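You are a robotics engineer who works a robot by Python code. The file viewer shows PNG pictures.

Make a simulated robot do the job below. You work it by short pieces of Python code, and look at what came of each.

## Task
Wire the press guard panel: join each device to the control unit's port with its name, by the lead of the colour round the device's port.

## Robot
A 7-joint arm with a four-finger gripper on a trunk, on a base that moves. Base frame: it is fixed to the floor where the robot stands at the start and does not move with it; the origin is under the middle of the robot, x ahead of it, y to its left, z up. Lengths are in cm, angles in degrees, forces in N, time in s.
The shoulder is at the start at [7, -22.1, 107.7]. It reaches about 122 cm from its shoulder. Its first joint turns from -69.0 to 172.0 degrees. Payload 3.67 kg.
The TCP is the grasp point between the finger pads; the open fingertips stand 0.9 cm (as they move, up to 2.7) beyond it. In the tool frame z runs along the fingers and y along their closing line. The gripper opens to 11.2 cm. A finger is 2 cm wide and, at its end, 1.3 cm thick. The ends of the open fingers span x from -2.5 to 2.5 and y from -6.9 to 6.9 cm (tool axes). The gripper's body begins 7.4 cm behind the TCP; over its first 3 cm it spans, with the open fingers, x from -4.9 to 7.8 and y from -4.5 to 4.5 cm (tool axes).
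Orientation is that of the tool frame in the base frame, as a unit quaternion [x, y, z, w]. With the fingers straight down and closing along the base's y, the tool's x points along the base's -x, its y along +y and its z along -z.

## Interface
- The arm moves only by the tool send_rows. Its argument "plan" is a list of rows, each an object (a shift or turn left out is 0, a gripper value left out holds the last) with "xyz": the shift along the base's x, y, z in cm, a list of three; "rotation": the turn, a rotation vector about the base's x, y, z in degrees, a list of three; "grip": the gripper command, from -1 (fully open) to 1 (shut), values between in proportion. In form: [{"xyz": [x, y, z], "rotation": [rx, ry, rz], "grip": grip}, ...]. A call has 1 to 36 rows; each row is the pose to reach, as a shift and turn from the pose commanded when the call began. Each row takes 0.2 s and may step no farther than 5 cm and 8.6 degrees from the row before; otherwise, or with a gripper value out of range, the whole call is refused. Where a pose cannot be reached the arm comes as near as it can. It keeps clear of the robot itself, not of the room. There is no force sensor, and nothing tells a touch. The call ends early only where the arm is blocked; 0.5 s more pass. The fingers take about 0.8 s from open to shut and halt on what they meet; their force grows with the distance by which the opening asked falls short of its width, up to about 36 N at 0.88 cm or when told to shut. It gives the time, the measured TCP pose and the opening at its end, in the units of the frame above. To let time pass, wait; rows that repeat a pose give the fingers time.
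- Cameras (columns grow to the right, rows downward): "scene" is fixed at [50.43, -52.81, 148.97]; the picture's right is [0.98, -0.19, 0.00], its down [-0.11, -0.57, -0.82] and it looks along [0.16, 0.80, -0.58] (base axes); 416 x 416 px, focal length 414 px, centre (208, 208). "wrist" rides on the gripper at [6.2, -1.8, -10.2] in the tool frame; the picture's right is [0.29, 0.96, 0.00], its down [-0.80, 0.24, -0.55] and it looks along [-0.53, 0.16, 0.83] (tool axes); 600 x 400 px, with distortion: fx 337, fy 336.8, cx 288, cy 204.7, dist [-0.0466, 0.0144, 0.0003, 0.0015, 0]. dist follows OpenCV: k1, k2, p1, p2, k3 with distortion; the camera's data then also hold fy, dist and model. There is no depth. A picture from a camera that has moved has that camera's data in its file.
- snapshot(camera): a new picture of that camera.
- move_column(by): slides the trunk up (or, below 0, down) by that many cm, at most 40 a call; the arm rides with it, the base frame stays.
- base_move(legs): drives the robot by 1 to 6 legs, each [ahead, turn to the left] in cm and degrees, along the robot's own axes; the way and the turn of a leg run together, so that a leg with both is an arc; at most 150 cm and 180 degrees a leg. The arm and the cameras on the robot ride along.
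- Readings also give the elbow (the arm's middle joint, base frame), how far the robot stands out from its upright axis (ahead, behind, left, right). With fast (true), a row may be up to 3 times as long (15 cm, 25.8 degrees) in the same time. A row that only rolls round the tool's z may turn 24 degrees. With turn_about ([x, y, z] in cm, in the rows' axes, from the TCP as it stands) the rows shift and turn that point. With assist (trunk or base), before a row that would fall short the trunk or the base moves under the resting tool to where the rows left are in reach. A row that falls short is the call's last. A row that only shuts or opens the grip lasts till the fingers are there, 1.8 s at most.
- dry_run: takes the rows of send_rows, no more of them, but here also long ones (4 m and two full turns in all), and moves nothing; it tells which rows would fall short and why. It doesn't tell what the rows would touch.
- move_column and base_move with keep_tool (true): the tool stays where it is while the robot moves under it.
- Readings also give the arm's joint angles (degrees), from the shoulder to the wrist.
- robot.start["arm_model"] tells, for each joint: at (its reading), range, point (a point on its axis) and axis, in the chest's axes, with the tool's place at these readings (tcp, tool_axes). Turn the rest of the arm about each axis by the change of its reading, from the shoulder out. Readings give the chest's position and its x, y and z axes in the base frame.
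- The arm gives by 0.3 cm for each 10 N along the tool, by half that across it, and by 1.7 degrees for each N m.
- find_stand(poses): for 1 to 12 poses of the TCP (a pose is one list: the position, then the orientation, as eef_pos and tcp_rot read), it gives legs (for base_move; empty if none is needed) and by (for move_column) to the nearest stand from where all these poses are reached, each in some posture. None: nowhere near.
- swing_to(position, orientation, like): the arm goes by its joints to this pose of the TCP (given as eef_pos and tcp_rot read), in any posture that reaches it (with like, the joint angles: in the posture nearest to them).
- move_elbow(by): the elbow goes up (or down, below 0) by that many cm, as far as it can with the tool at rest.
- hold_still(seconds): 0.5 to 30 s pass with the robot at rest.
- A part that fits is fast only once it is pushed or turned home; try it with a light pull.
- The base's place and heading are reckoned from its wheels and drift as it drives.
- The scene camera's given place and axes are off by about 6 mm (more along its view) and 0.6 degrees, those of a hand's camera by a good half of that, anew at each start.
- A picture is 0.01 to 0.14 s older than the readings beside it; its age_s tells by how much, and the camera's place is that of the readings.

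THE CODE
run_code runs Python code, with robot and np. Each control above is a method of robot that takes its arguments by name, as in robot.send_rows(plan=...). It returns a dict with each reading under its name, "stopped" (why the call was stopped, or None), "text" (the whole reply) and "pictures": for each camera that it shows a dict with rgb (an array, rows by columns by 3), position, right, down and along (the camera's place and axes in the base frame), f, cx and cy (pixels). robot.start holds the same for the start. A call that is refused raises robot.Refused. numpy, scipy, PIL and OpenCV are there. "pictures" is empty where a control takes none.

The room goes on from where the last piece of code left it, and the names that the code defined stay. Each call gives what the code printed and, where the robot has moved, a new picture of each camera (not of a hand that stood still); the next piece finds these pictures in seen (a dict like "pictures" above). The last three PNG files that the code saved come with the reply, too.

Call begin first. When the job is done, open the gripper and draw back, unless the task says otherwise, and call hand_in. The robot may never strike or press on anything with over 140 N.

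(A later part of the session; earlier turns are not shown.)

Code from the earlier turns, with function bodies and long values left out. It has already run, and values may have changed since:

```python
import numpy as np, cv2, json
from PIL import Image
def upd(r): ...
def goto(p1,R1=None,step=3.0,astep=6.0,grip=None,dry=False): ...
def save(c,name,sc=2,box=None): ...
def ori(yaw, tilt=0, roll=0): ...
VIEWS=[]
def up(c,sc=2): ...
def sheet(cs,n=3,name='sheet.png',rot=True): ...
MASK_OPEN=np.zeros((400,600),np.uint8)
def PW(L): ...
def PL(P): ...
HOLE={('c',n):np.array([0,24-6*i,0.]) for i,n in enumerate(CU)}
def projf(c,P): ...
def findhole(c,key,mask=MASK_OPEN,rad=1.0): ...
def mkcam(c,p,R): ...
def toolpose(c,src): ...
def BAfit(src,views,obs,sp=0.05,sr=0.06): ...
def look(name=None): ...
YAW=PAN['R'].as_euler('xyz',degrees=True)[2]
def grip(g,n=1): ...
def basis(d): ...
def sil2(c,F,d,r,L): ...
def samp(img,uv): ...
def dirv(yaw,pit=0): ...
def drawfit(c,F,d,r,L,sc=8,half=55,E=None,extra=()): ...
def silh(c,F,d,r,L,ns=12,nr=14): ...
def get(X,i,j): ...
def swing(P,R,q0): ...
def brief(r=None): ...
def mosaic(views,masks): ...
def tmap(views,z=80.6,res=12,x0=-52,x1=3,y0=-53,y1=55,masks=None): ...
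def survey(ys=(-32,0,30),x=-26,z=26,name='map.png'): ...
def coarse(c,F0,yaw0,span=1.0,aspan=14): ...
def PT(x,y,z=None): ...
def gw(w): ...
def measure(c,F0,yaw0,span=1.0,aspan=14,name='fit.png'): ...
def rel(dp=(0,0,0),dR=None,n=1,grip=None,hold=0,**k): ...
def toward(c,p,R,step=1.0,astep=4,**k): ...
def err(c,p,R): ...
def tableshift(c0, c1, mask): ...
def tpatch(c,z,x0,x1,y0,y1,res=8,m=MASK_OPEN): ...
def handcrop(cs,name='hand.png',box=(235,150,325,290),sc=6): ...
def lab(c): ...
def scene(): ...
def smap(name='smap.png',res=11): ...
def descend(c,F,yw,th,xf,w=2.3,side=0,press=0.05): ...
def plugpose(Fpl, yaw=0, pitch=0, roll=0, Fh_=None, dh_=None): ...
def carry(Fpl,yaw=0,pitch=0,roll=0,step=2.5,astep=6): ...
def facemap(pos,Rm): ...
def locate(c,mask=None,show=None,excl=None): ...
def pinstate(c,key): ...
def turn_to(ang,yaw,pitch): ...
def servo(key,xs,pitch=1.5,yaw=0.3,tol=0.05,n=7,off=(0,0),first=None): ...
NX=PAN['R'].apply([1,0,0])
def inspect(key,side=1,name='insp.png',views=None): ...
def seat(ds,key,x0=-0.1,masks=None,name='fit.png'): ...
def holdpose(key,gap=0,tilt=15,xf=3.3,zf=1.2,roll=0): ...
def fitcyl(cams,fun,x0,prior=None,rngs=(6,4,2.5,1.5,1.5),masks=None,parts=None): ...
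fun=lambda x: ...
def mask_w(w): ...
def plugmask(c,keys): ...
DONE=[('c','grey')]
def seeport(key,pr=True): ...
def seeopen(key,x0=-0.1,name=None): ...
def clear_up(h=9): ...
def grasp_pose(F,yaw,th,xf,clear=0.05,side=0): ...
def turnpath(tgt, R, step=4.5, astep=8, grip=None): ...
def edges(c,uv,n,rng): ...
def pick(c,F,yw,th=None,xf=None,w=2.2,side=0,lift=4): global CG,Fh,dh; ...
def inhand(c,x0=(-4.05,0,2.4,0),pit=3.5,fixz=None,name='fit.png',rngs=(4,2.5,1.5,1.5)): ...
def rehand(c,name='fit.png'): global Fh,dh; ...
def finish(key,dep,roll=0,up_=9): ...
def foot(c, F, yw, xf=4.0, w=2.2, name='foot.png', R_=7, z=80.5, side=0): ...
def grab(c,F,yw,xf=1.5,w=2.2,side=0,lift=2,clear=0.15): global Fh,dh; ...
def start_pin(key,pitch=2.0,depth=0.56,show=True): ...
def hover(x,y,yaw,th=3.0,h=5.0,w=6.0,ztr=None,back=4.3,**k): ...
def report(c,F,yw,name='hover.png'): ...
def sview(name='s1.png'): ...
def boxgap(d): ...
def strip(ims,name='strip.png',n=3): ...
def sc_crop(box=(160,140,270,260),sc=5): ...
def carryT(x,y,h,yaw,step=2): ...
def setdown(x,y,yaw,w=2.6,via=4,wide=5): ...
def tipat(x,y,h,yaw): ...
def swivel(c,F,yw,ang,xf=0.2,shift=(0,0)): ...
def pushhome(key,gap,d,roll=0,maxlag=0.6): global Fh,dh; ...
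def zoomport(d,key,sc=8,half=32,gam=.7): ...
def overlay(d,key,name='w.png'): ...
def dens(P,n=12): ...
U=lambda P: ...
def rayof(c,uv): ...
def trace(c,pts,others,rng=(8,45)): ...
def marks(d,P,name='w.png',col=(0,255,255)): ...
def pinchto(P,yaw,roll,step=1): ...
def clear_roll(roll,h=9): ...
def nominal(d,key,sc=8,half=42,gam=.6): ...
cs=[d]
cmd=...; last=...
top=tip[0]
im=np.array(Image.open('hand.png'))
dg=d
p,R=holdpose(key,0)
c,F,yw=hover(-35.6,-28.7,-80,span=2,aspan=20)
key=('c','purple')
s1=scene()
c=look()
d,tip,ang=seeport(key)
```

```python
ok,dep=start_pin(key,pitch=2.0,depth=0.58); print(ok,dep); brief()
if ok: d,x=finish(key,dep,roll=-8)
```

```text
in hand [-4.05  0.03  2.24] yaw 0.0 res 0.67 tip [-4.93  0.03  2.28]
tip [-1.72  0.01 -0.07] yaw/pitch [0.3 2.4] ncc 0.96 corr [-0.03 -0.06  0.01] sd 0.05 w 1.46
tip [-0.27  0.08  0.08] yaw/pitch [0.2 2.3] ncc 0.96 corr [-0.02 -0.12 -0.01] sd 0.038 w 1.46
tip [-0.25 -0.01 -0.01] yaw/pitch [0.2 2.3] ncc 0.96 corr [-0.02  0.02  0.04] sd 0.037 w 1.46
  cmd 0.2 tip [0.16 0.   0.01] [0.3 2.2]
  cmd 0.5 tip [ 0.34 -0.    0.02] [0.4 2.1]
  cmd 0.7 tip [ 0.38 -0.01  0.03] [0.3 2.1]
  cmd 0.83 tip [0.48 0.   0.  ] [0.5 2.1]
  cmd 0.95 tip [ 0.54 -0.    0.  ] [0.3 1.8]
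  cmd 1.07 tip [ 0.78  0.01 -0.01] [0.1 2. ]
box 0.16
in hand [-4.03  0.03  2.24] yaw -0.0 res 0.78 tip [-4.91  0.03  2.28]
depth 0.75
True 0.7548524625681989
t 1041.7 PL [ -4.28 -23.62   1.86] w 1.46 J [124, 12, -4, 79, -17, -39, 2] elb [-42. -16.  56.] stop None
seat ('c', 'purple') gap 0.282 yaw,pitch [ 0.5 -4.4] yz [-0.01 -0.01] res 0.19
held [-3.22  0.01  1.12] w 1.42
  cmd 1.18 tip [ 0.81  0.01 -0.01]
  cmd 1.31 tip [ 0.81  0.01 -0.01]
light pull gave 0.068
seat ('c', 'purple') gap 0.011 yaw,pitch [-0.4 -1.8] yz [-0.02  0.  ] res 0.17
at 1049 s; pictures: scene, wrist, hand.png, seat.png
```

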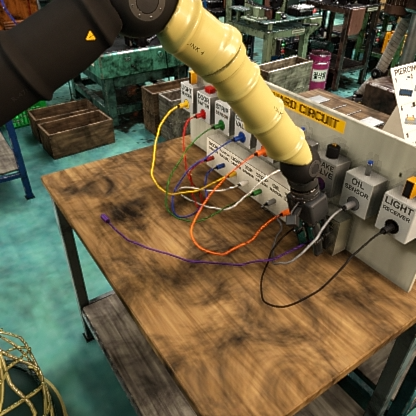

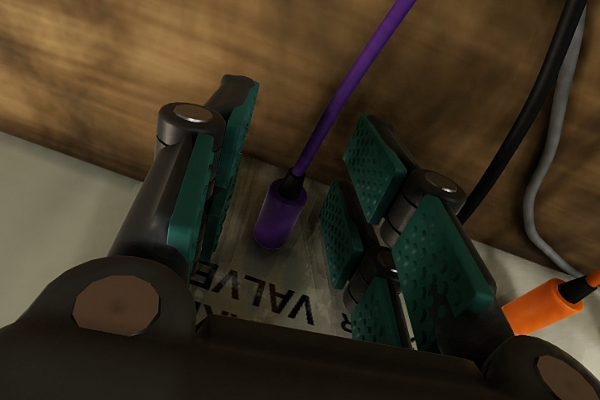

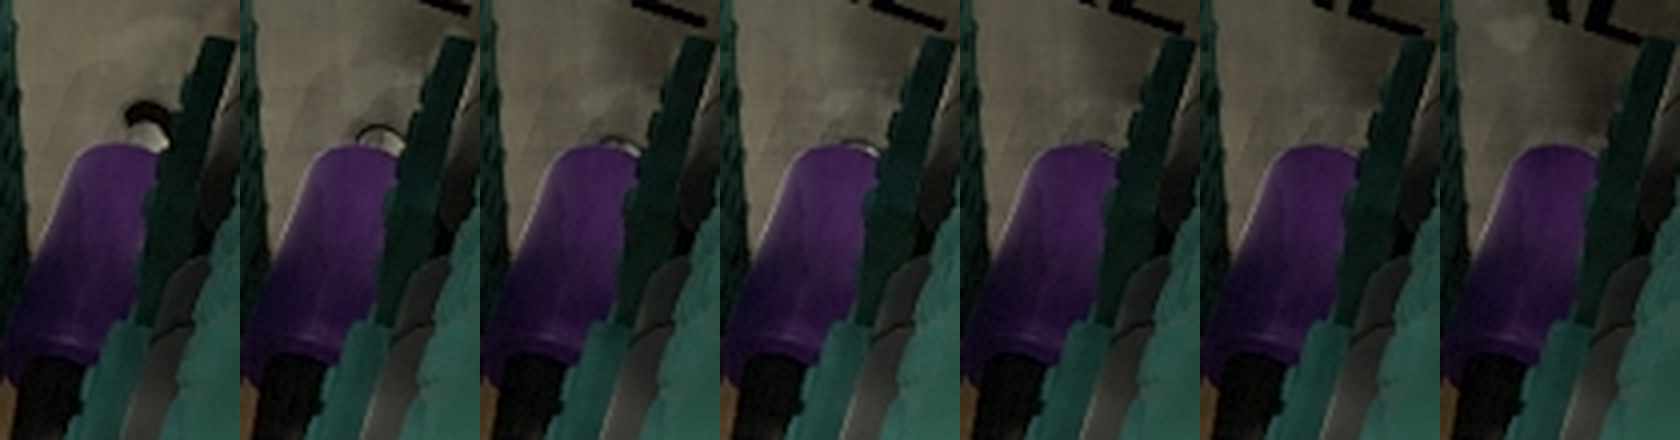

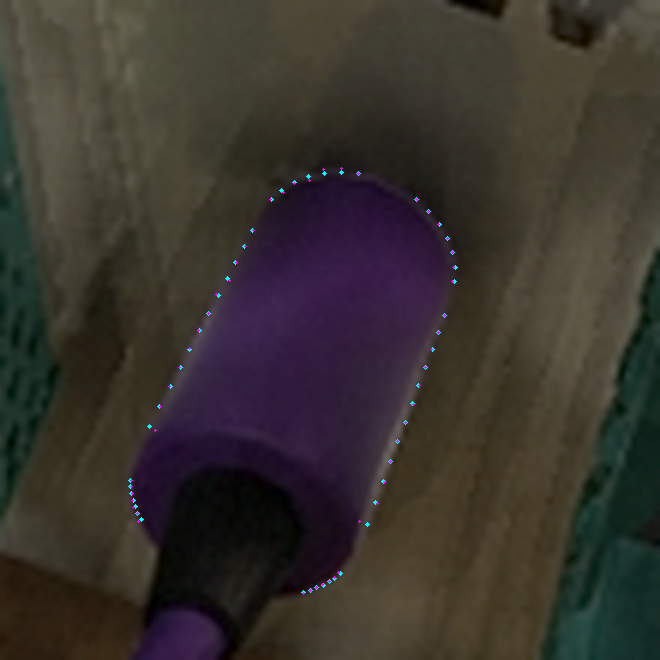

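```python
n0=len(VIEWS); d,x=pushhome(key,0.01,d,-8)
vs=[v for v in VIEWS[n0:] if v['w']<2]; handcrop(vs,box=(240,170,300,300),sc=4); print([PL(v['tp']).round(2).tolist() for v in vs])
```

```text
held [-3.33  0.03  1.23] w 1.46
  cmd 1.18 tip [ 0.91  0.01 -0.02]
  cmd 1.31 tip [ 0.91  0.01 -0.02]
  cmd 1.44 tip [ 0.93  0.02 -0.04]
light pull gave 0.032
seat ('c', 'purple') gap 0.055 yaw,pitch [-0.5 -3.5] yz [-0.02 -0.  ] res 0.18
[[-3.53, -23.9, 0.36], [-3.5, -23.88, 0.28], [-3.5, -23.89, 0.29], [-3.46, -23.89, 0.29], [-3.49, -23.89, 0.32]]
at 1056 s; pictures: scene, wrist, seat.png, hand.png
```

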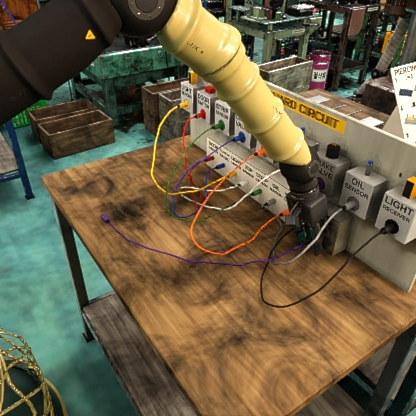

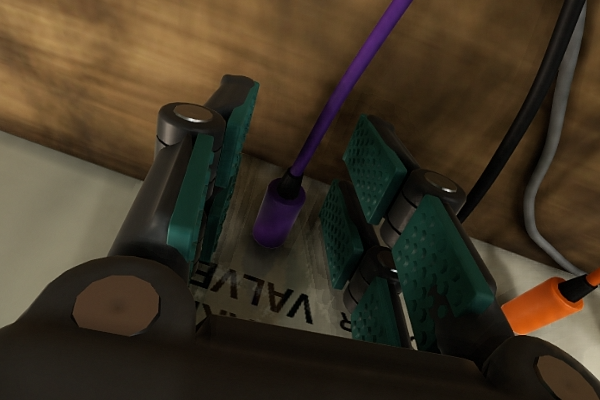

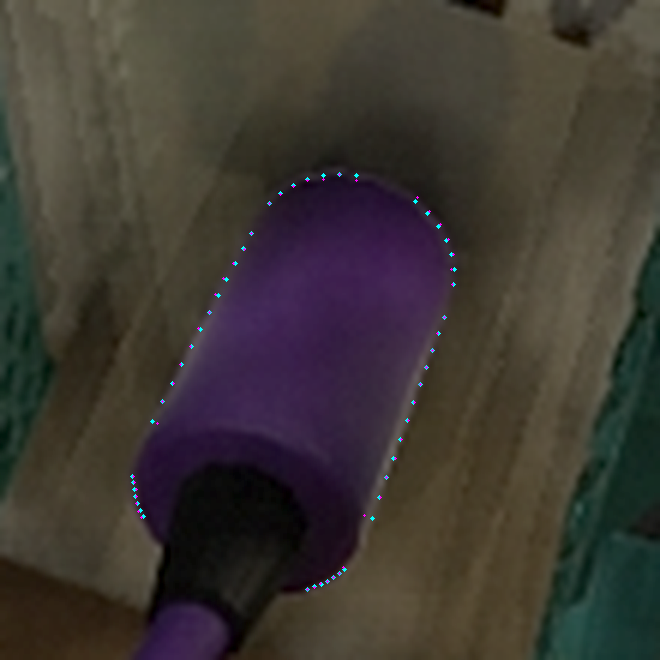

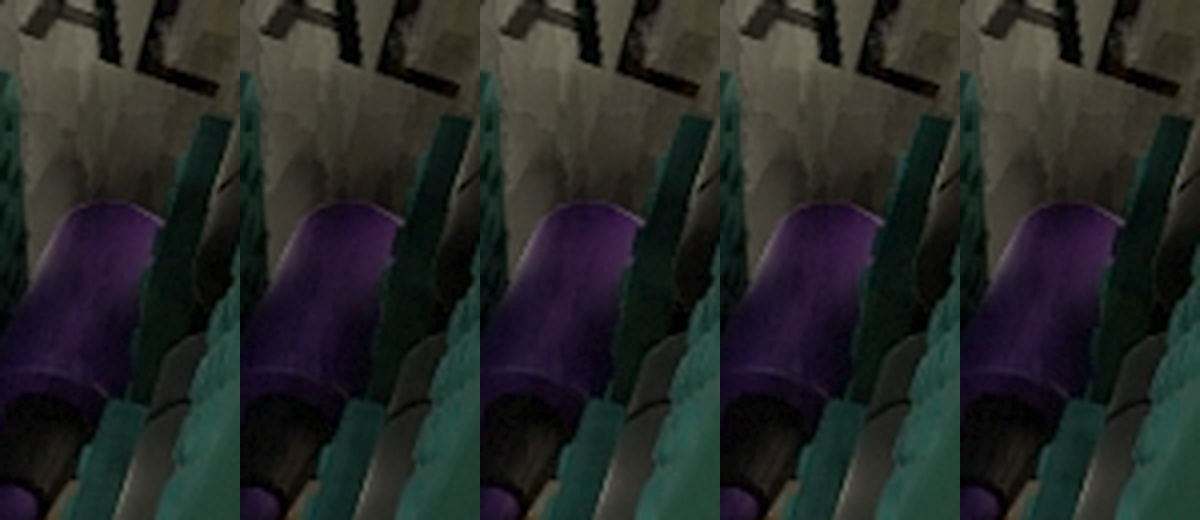

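```python
clear_roll(-8,9); goto(PW((-14,-21,20)),ori(YAW,5)); goto(PW((-30,-8,23)),ori(YAW+25,3)); goto(PW((-41,13,15)),ori(YAW+75,3),grip=gw(6)); upd(robot.move_elbow(by=8)); smap()
c,F,yw=hover(-41,18.3,80,span=2.5,aspan=25); up(c,2).save('w.png')
```

```text
t 1065.6 PL [-41.87  13.82   3.34] w 5.96 J [145, -7, 20, 131, -18, -13, -40] elb [-55.   2.  71.] stop None
plug [-41.19  18.55] yaw 94.2 res 0.17 score 18.4
at 1066 s; pictures: scene, wrist, smap.png, hover.png, w.png
```

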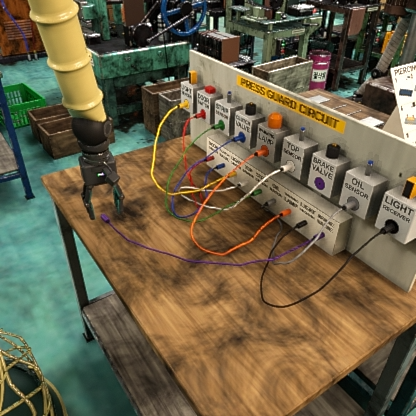

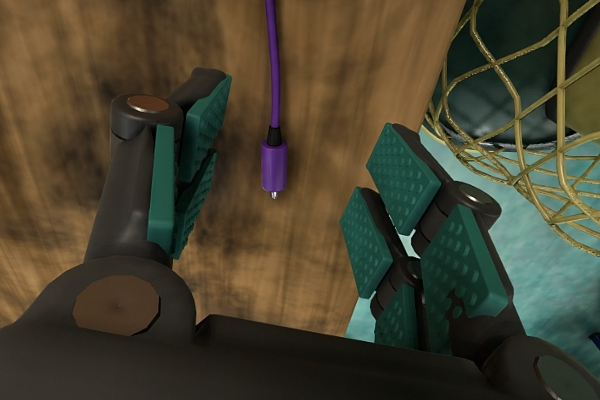

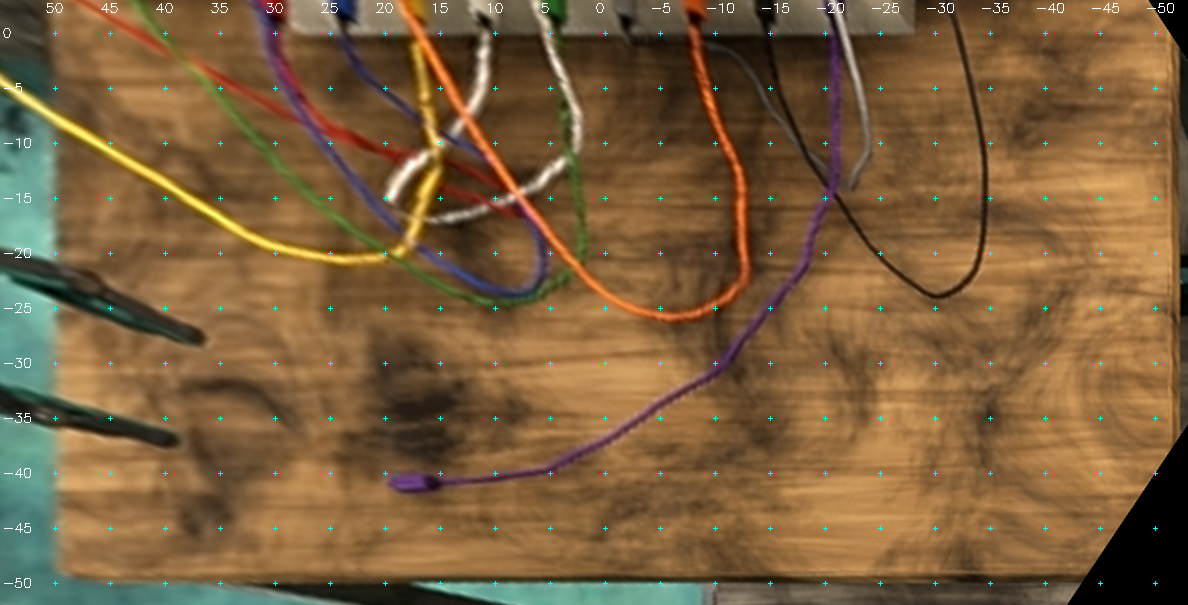

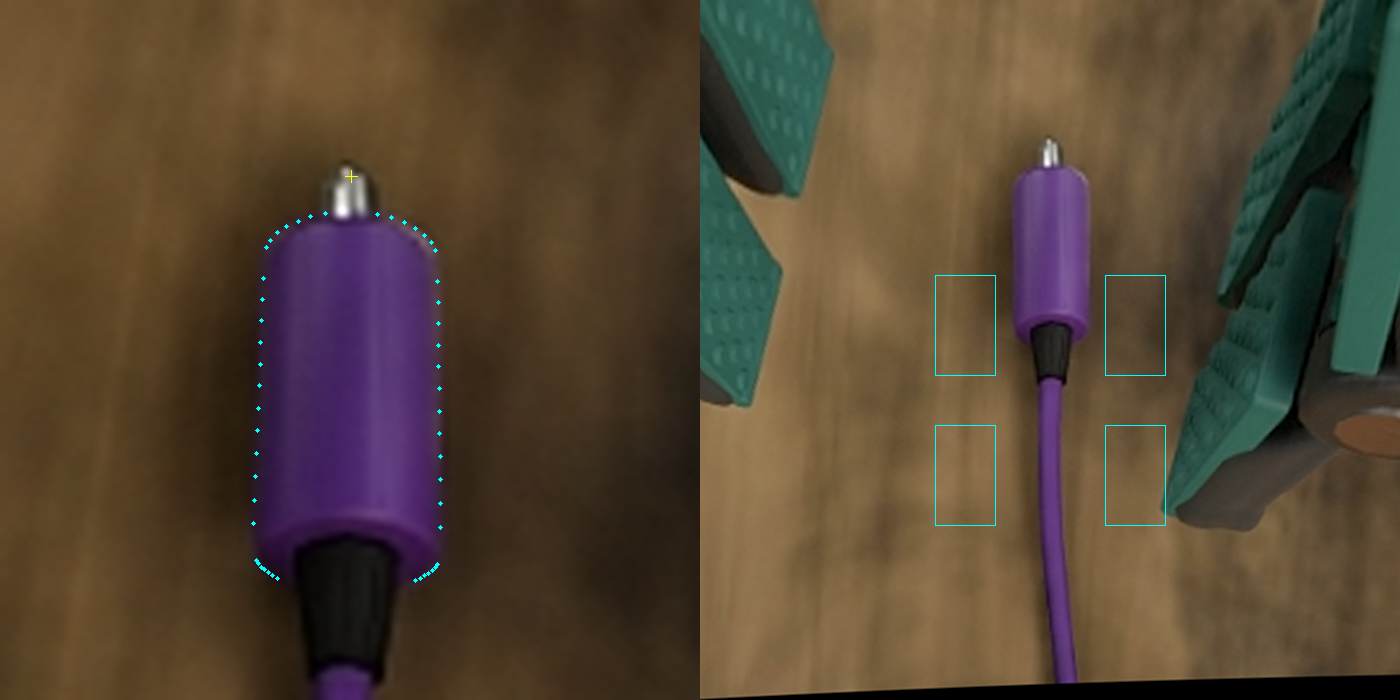

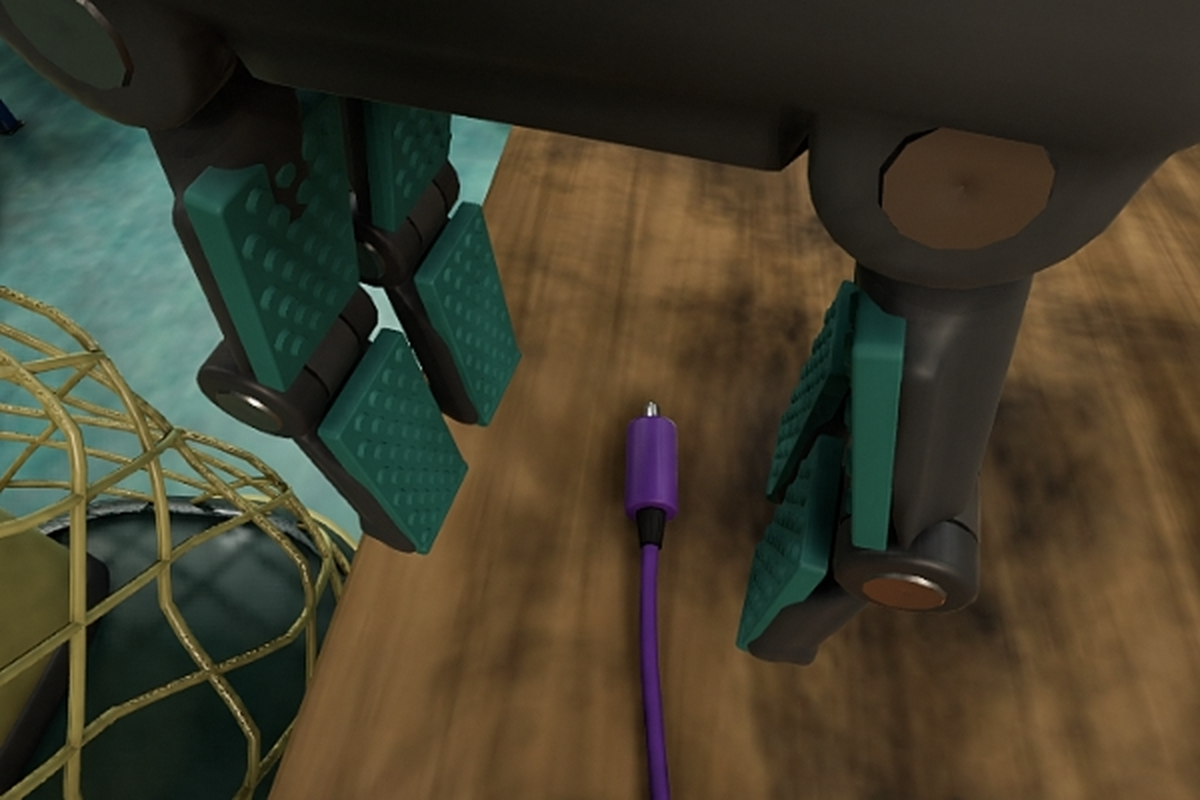

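```python
c=pick(c,F,yw,th=3,xf=4.0,w=2.2); key=('d','purple')
carry((-39,14,9),82,0); carry((-33,3,21),58,0); carry((-23,-9,26),30,0); carry((-13,-18,21),8,0); carry((-6,-20,15),0,0.5); carry((-3,-20,12.9),0,0.8); upd(robot.move_elbow(by=6)); brief(); s1=scene(); save(s1,'s1.png',4,(90,110,400,350)); c=look(); up(c,2).save('w.png')
```

```text
above [0.02 0.05 0.32] [0.06 0.2  0.  ]
down [ 0.08  0.02 -0.01] [-0.34 -0.16 -0.03]
closed w 1.5 [ 0.04 -0.04 -0.03] [ 0.18 -0.28  0.02]
w 1.5
in hand [-4.04  0.02  2.24] yaw 0.1 res 0.45 tip [-4.92  0.03  2.29]
t 1081.5 PL [ -7.25 -20.11  14.93] w 1.51 J [135, 9, -9, 84, 1, -47, -11] elb [-48. -13.  65.] stop None
at 1081 s; pictures: scene, wrist, hand.png, s1.png, w.png
```

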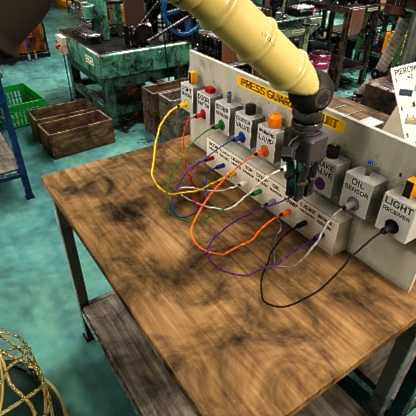

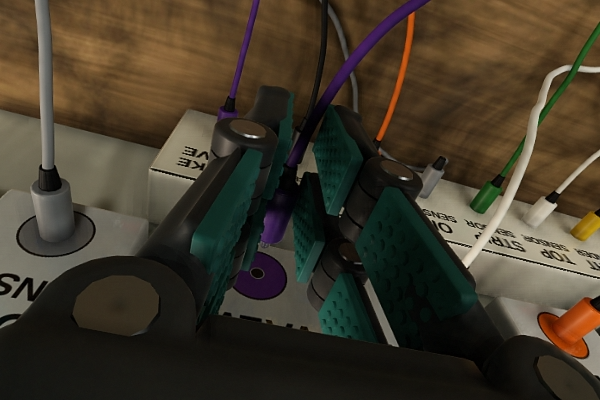

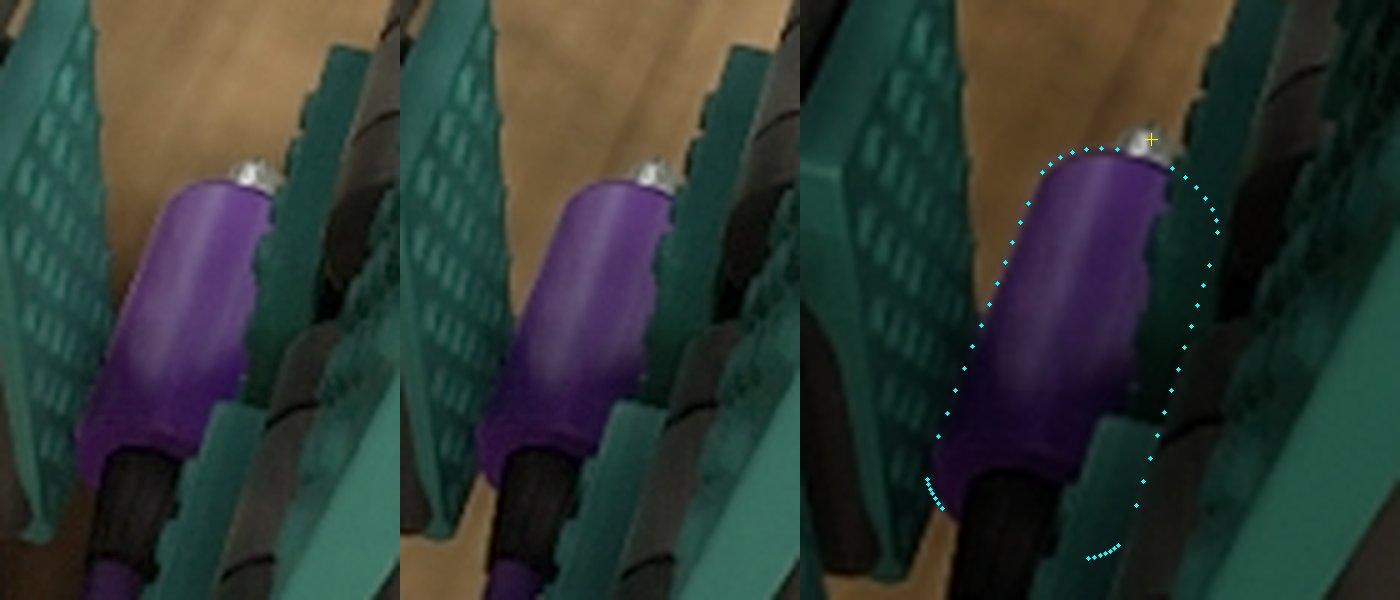

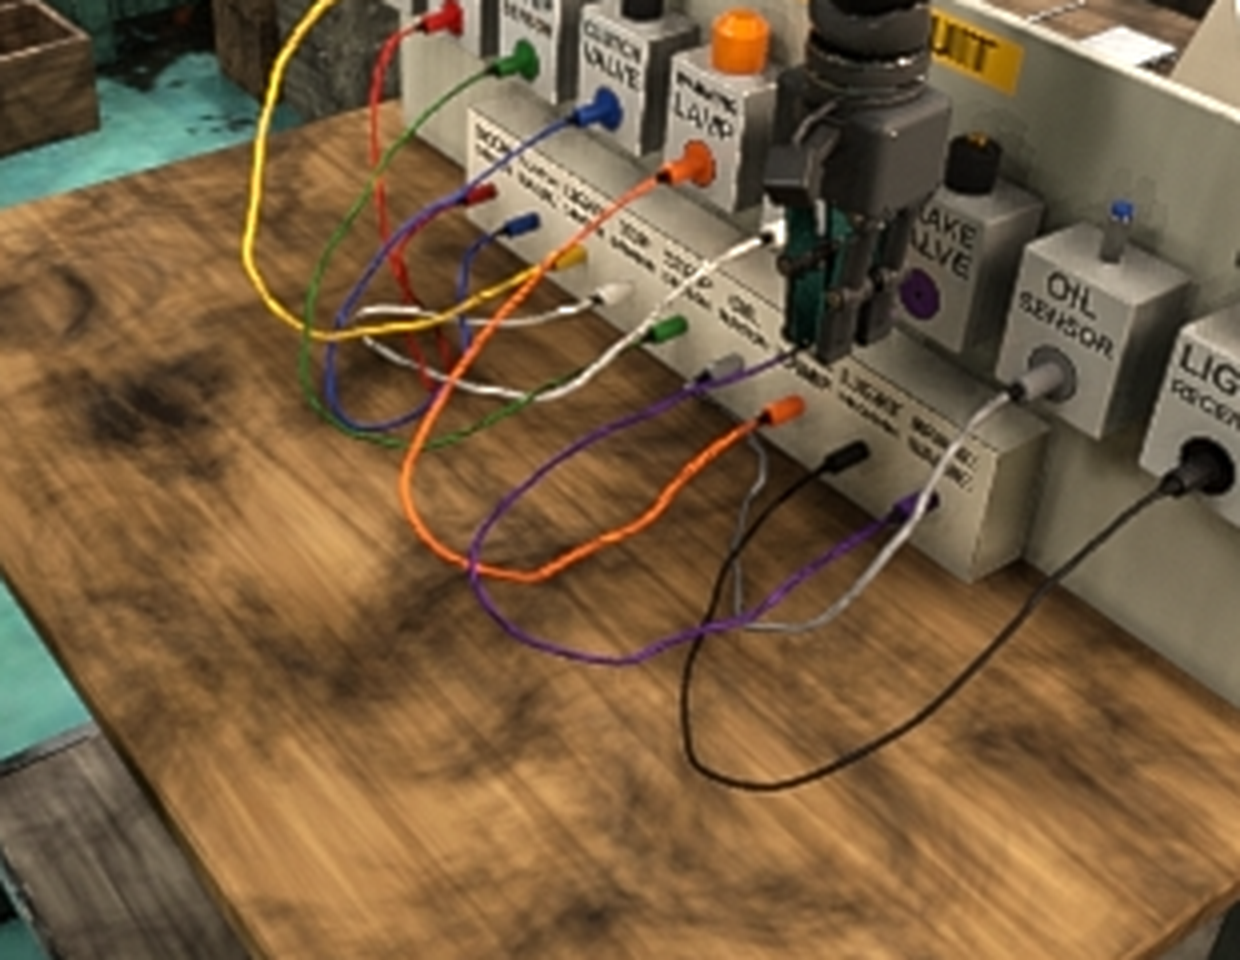

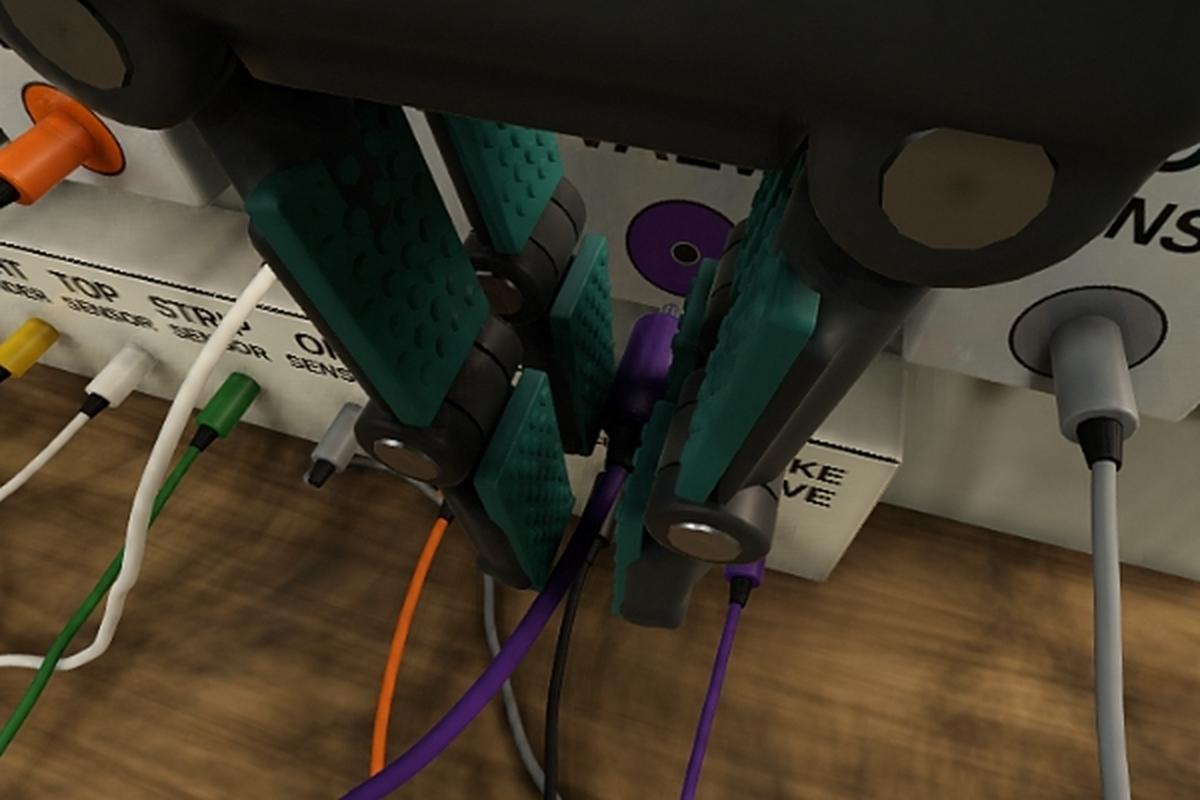

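```python
ok,dep=start_pin(key,pitch=0.8,depth=0.6); print(ok,dep); brief()
if ok: d,x=finish(key,dep)
```

```text
in hand [-4.    0.03  2.24] yaw 0.0 res 0.49 tip [-4.87  0.03  2.29]
tip [-2.25 -0.2   0.13] yaw/pitch [0.1 0.8] ncc 0.94 corr [-0.08 -0.1   0.01] sd 0.01 w 1.51
tip [-0.37 -0.14  0.05] yaw/pitch [0.1 0.8] ncc 0.95 corr [-0.08 -0.03  0.  ] sd 0.006 w 1.51
tip [-0.23  0.11 -0.03] yaw/pitch [0.1 0.7] ncc 0.95 corr [-0.15 -0.04  0.01] sd 0.007 w 1.51
tip [-0.29 -0.08  0.02] yaw/pitch [0.1 0.8] ncc 0.95 corr [-0.04 -0.03  0.01] sd 0.006 w 1.51
tip [-0.28  0.02 -0.04] yaw/pitch [0.1 0.8] ncc 0.95 corr [-0.1  -0.06  0.06] sd 0.006 w 1.51
  cmd 0.2 tip [ 0.09 -0.01  0.01] [-0.1  0.8]
  cmd 0.5 tip [ 0.25 -0.01  0.01] [-0.1  0.7]
  cmd 0.7 tip [ 0.36 -0.01  0.01] [-0.1  0.4]
  cmd 0.83 tip [ 0.4  -0.01  0.01] [-0.1  0.3]
  cmd 0.95 tip [ 0.69 -0.01  0.01] [-0.3  0.5]
box above
in hand [-4.03  0.03  2.24] yaw -0.0 res 0.56 tip [-4.91  0.03  2.29]
depth 0.73
True 0.7262222853478938
t 1088.8 PL [ -4.13 -19.93  14.89] w 1.48 J [132, 8, -8, 78, 2, -50, -10] elb [-46. -13.  63.] stop None
seat ('d', 'purple') gap 0.167 yaw,pitch [ 0.3 -1.4] yz [-0.   -0.01] res 0.13
held [-3.28  0.03  1.26] w 1.44
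  cmd 1.18 tip [ 0.84  0.   -0.  ]
  cmd 1.31 tip [ 0.84  0.   -0.  ]
light pull gave 0.001
seat ('d', 'purple') gap 0.047 yaw,pitch [ 0.4 -1.3] yz [-0.01  0.  ] res 0.13
at 1097 s; pictures: scene, wrist, hand.png, seat.png
```

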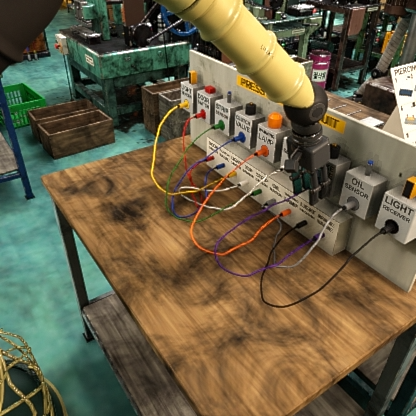

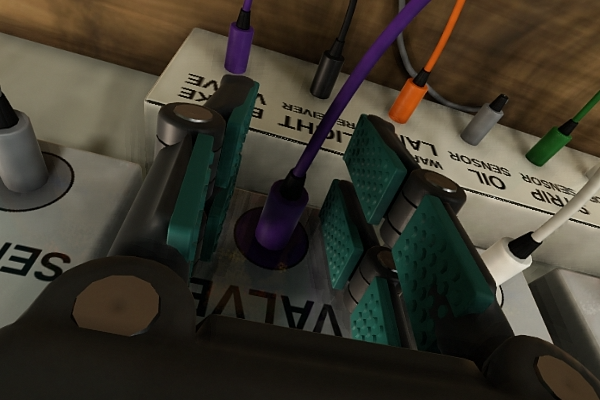

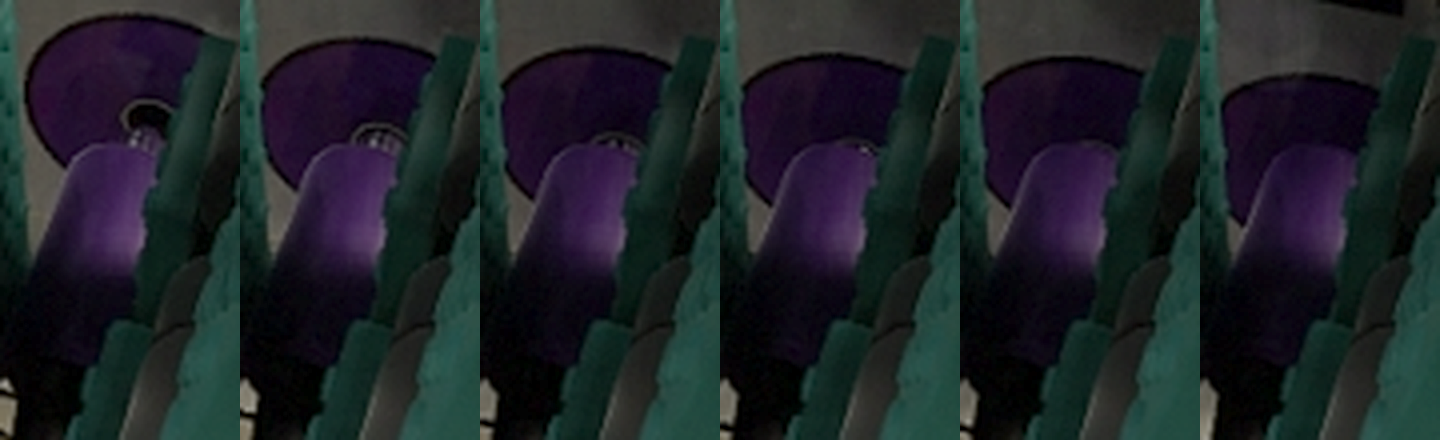

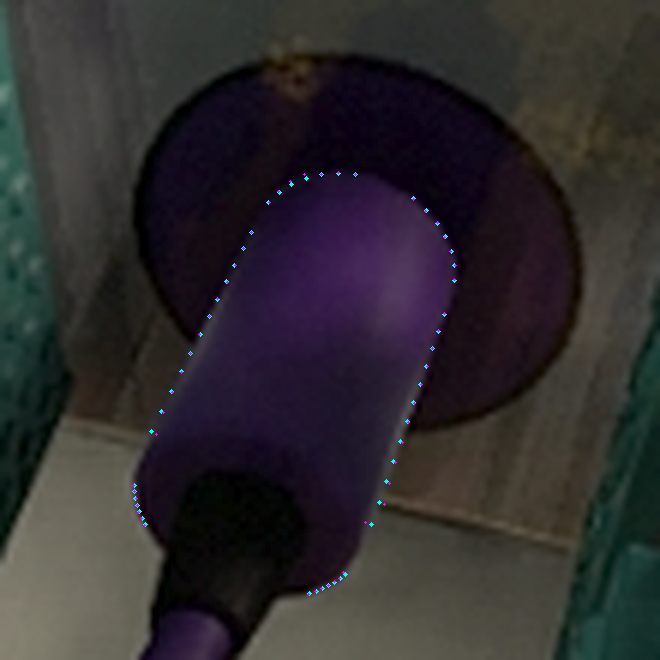

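```python
clear_up(7); goto(PW((-9,-20,21)),ori(YAW,8),grip=-1); FV=[]
for y in (-36,-26,-16,-6,4,14,24,34):
    r=goto(PW((-9,y,21)),ori(YAW,8)); c=look(); FV.append(locate(c,MASK_OPEN,excl=plugmask(c,DONE))); print(y,r['stopped'],round(FV[-1]['ncc'],2),FV[-1]['corr'][:3])
Image.fromarray(np.vstack([np.hstack([np.array(up(v,1)) for v in FV[i:i+2]]) for i in (0,2,4,6)])).save('all.png'); brief()
```

```text
-36 None 0.97 [-0.12 -0.06  0.  ]
-26 None 0.98 [-0.15  0.01 -0.  ]
-16 None 0.96 [-0.05 -0.04  0.08]
-6 None 0.96 [-0.09 -0.04  0.01]
4 None 0.97 [-0.13 -0.02 -0.09]
14 None 0.97 [-0.16 -0.07 -0.02]
24 None 0.98 [-0.16  0.04 -0.01]
34 None 0.98 [-0.14  0.03 -0.04]
t 1112.7 PL [-9.01 34.11 21.01] w 11.23 J [134, -15, 25, 71, -15, -55, 37] elb [-49.  10.  63.] stop None
at 1113 s; pictures: scene, wrist, all.png
```

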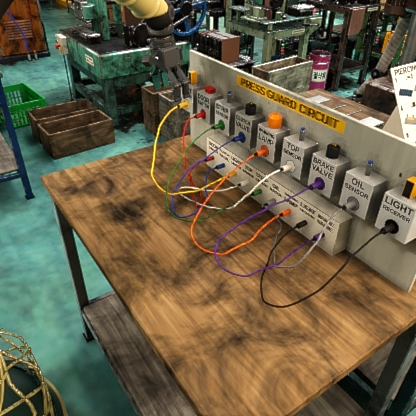

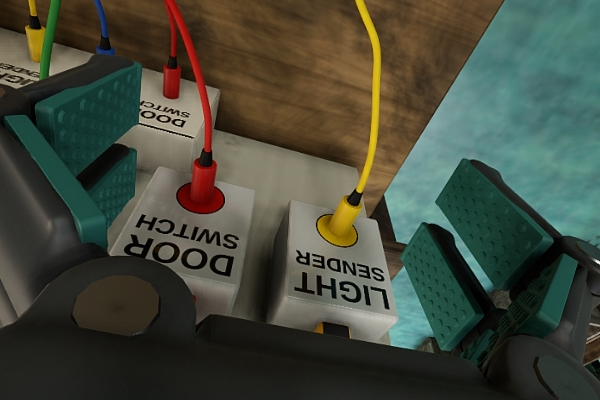

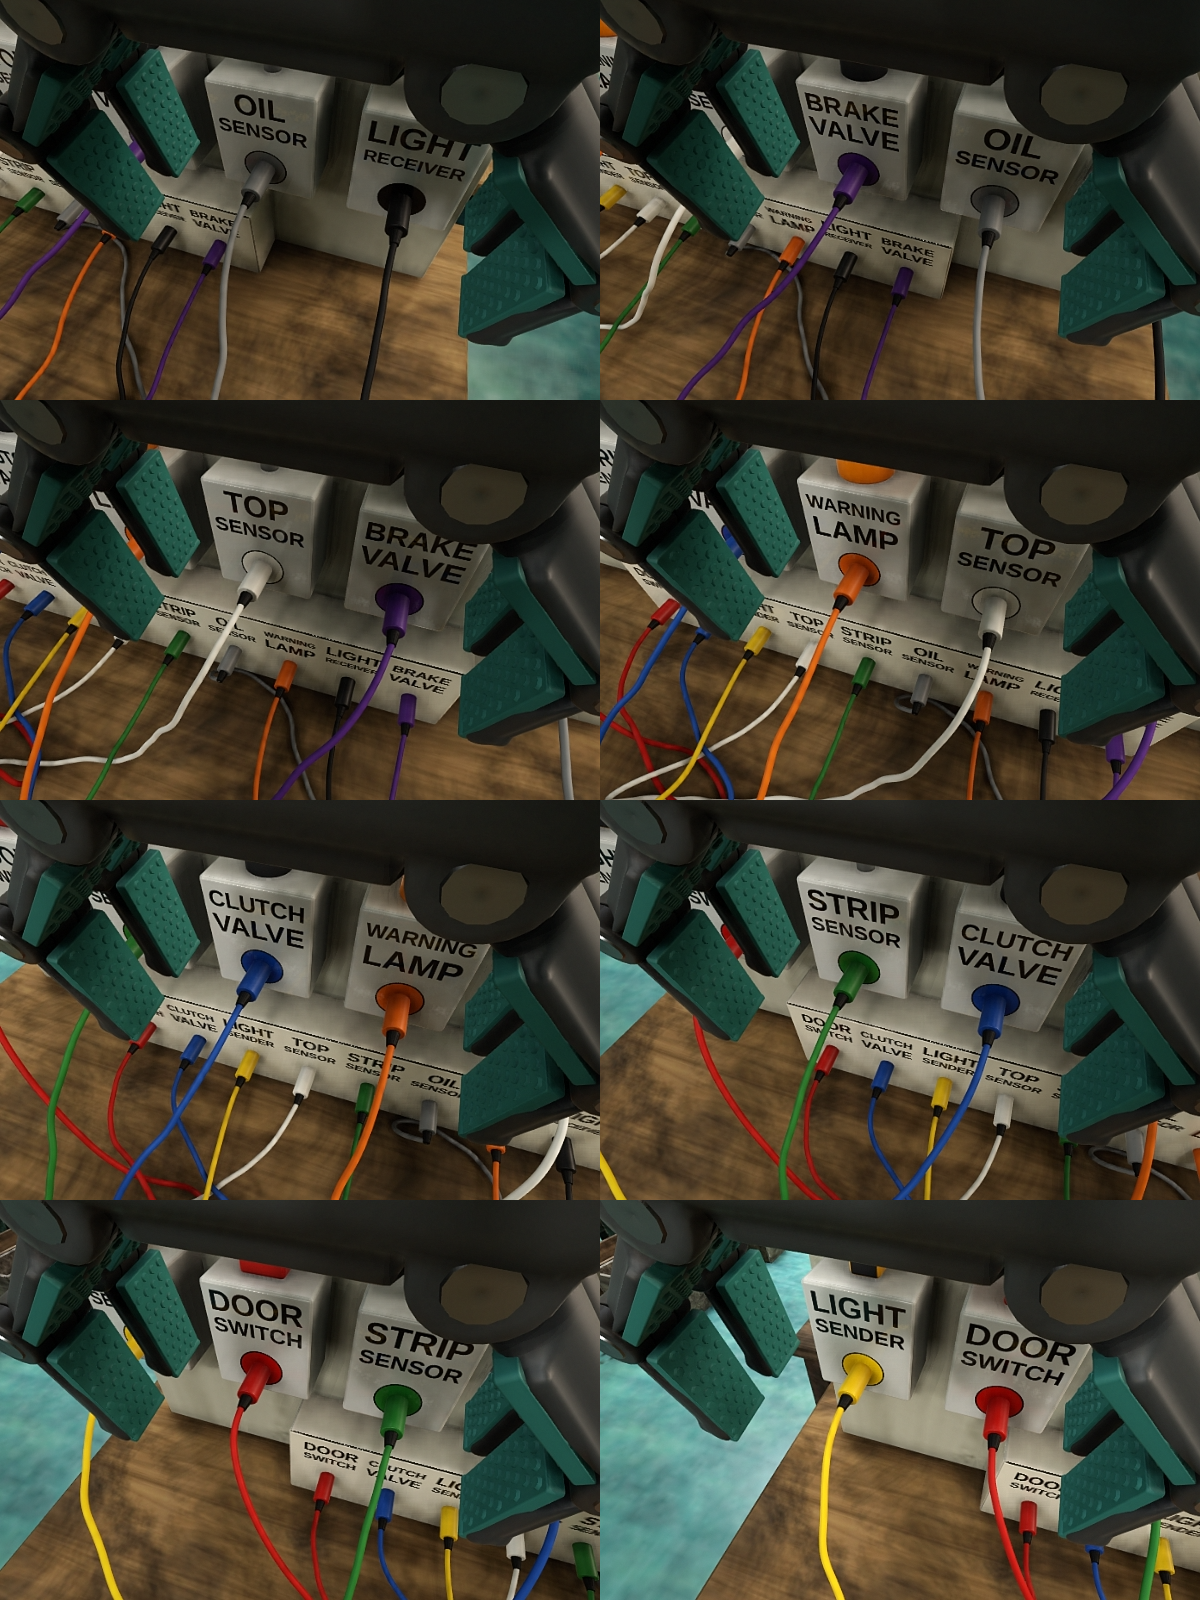

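```python
M=cv2.erode(MASK_OPEN.astype(np.uint8),np.ones((5,5),np.uint8))>0; tiles={'c':[],'d':[]}
for key in sorted(DONE,key=lambda k:(k[0],-HOLE[k][1])):
    vs=[]
    for v in FV:
        uv=projf(v,np.array([PW(HOLE[key]+[a,b,0]) for a in (0,-2.8) for b in (-.9,.9)])).round().astype(int)
        if (uv[:,0]>8).all() and (uv[:,0]<592).all() and (uv[:,1]>8).all() and (uv[:,1]<392).all() and M[uv[:,1],uv[:,0]].all(): vs.append(v)
    x=seat(vs,key,0,masks=[M]*len(vs),name=None)
    v=min(vs,key=lambda v:abs(PL(v['tp'])[1]-HOLE[key][1]-(-4 if key[0]=='d' else 0)))
    t=nominal(v,key,sc=6,half=30 if key[0]=='d' else 22,gam=.7); tiles[key[0]].append(cv2.resize(t,(300,300)))
T=tiles['d']+[np.zeros((300,300,3),np.uint8)]+tiles['c']+[np.zeros((300,300,3),np.uint8)]
Image.fromarray(np.vstack([np.hstack(T[i:i+5]) for i in range(0,20,5)])).save('z.png')
```

```text
seat ('c', 'red') gap 0.02 yaw,pitch [ 0.9 -1.6] yz [-0.03 -0.01] res 0.12
seat ('c', 'blue') gap -0.012 yaw,pitch [ 0.1 -1.2] yz [-0.01 -0.03] res 0.18
seat ('c', 'yellow') gap 0.01 yaw,pitch [0.5 0.7] yz [-0.01 -0.01] res 0.14
seat ('c', 'white') gap 0.007 yaw,pitch [-1.4  1.3] yz [-0.01 -0.01] res 0.17
seat ('c', 'green') gap 0.001 yaw,pitch [-0.3  1.6] yz [-0.01 -0.02] res 0.17
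seat ('c', 'grey') gap 0.019 yaw,pitch [-0.5  1.9] yz [-0.01 -0.01] res 0.12
seat ('c', 'orange') gap -0.009 yaw,pitch [ 0.1 -0.1] yz [ 0.   -0.02] res 0.11
seat ('c', 'black') gap -0.008 yaw,pitch [-0.5  1.3] yz [-0.   -0.03] res 0.21
seat ('c', 'purple') gap -0.006 yaw,pitch [-0.1 -1.8] yz [-0.   -0.04] res 0.13
seat ('d', 'yellow') gap 0.006 yaw,pitch [ 0.3 -0.2] yz [-0.01 -0.01] res 0.17
seat ('d', 'red') gap -0.007 yaw,pitch [1.9 2.2] yz [ 0.   -0.01] res 0.16
seat ('d', 'green') gap 0.002 yaw,pitch [-0.2  1. ] yz [ 0.01 -0.02] res 0.19
seat ('d', 'blue') gap -0.026 yaw,pitch [-0.3  0.3] yz [ 0.01 -0.  ] res 0.19
seat ('d', 'orange') gap 0.016 yaw,pitch [-0.1  0.9] yz [ 0.   -0.04] res 0.13
seat ('d', 'white') gap 0.02 yaw,pitch [-0.3 -1.1] yz [-0.   -0.01] res 0.15
seat ('d', 'purple') gap 0.012 yaw,pitch [ 0.5 -0.8] yz [ 0.01 -0.04] res 0.17
seat ('d', 'grey') gap 0.001 yaw,pitch [ 0.3 -1.5] yz [ 0.01 -0.03] res 0.2
seat ('d', 'black') gap 0.083 yaw,pitch [-0.1 -4. ] yz [ 0.01 -0.01] res 0.15
at 1113 s; pictures: z.png
```

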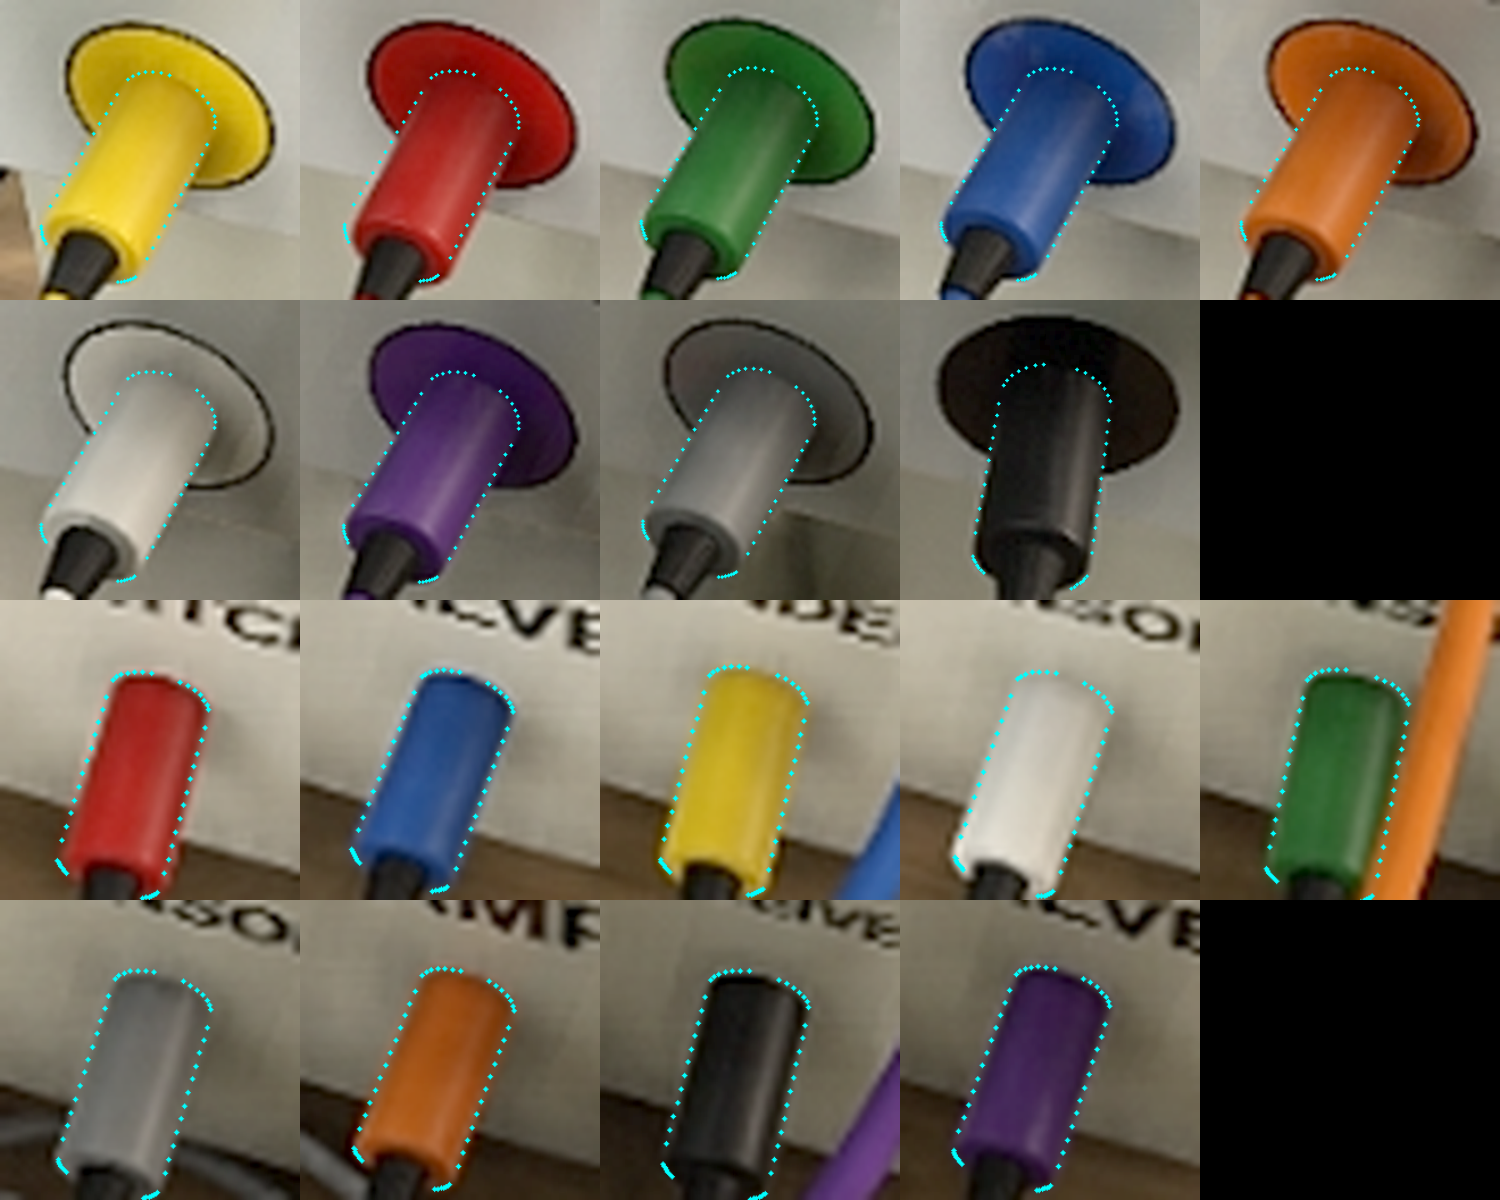

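```python
goto(PW((-14,0,25)),ori(YAW,8)); goto(PW((-12,-38,23)),ori(YAW,8)); vs=[FV[0]]; key=('d','black')
for (x_,y_,z_,yaw) in ((-9,-45,21,0),(-8.5,-41,19.5,0)):
    r=goto(PW((x_,y_,z_)),ori(YAW+yaw,8)); c=look(); vs.append(locate(c,MASK_OPEN,excl=plugmask(c,DONE)))
x=seat(vs,key,0,masks=[M]*3,name=None); Image.fromarray(np.hstack([nominal(v,key,sc=6,half=40,gam=.55) for v in vs])).save('z.png')
goto(PW((-16,-38,27)),ori(YAW,8)); goto(PW((-34,-10,34)),ori(YAW,15)); goto(PW((-44,14,36)),ori(YAW,20)); upd(robot.move_elbow(by=8)); s_a=scene(); upd(robot.hold_still(seconds=10)); s_b=scene(); brief()
save(s_b,'s1.png',4,(120,60,416,330)); dif=np.abs(cv2.GaussianBlur(s_a['rgb'].astype(np.float32),(0,0),1)-cv2.GaussianBlur(s_b['rgb'].astype(np.float32),(0,0),1)).max(2); print('max change',dif[90:320,140:416].max())
```

```text
seat ('d', 'black') gap -0.008 yaw,pitch [ 0.7 -1.7] yz [ 0.03 -0.04] res 0.19
t 1141.0 PL [-44.03  13.97  36.09] w 11.23 J [164, 26, 50, 131, -54, -56, 77] elb [-71. -26.  76.] stop None
max change 35.911545
at 1141 s; pictures: scene, wrist, z.png, s1.png
```

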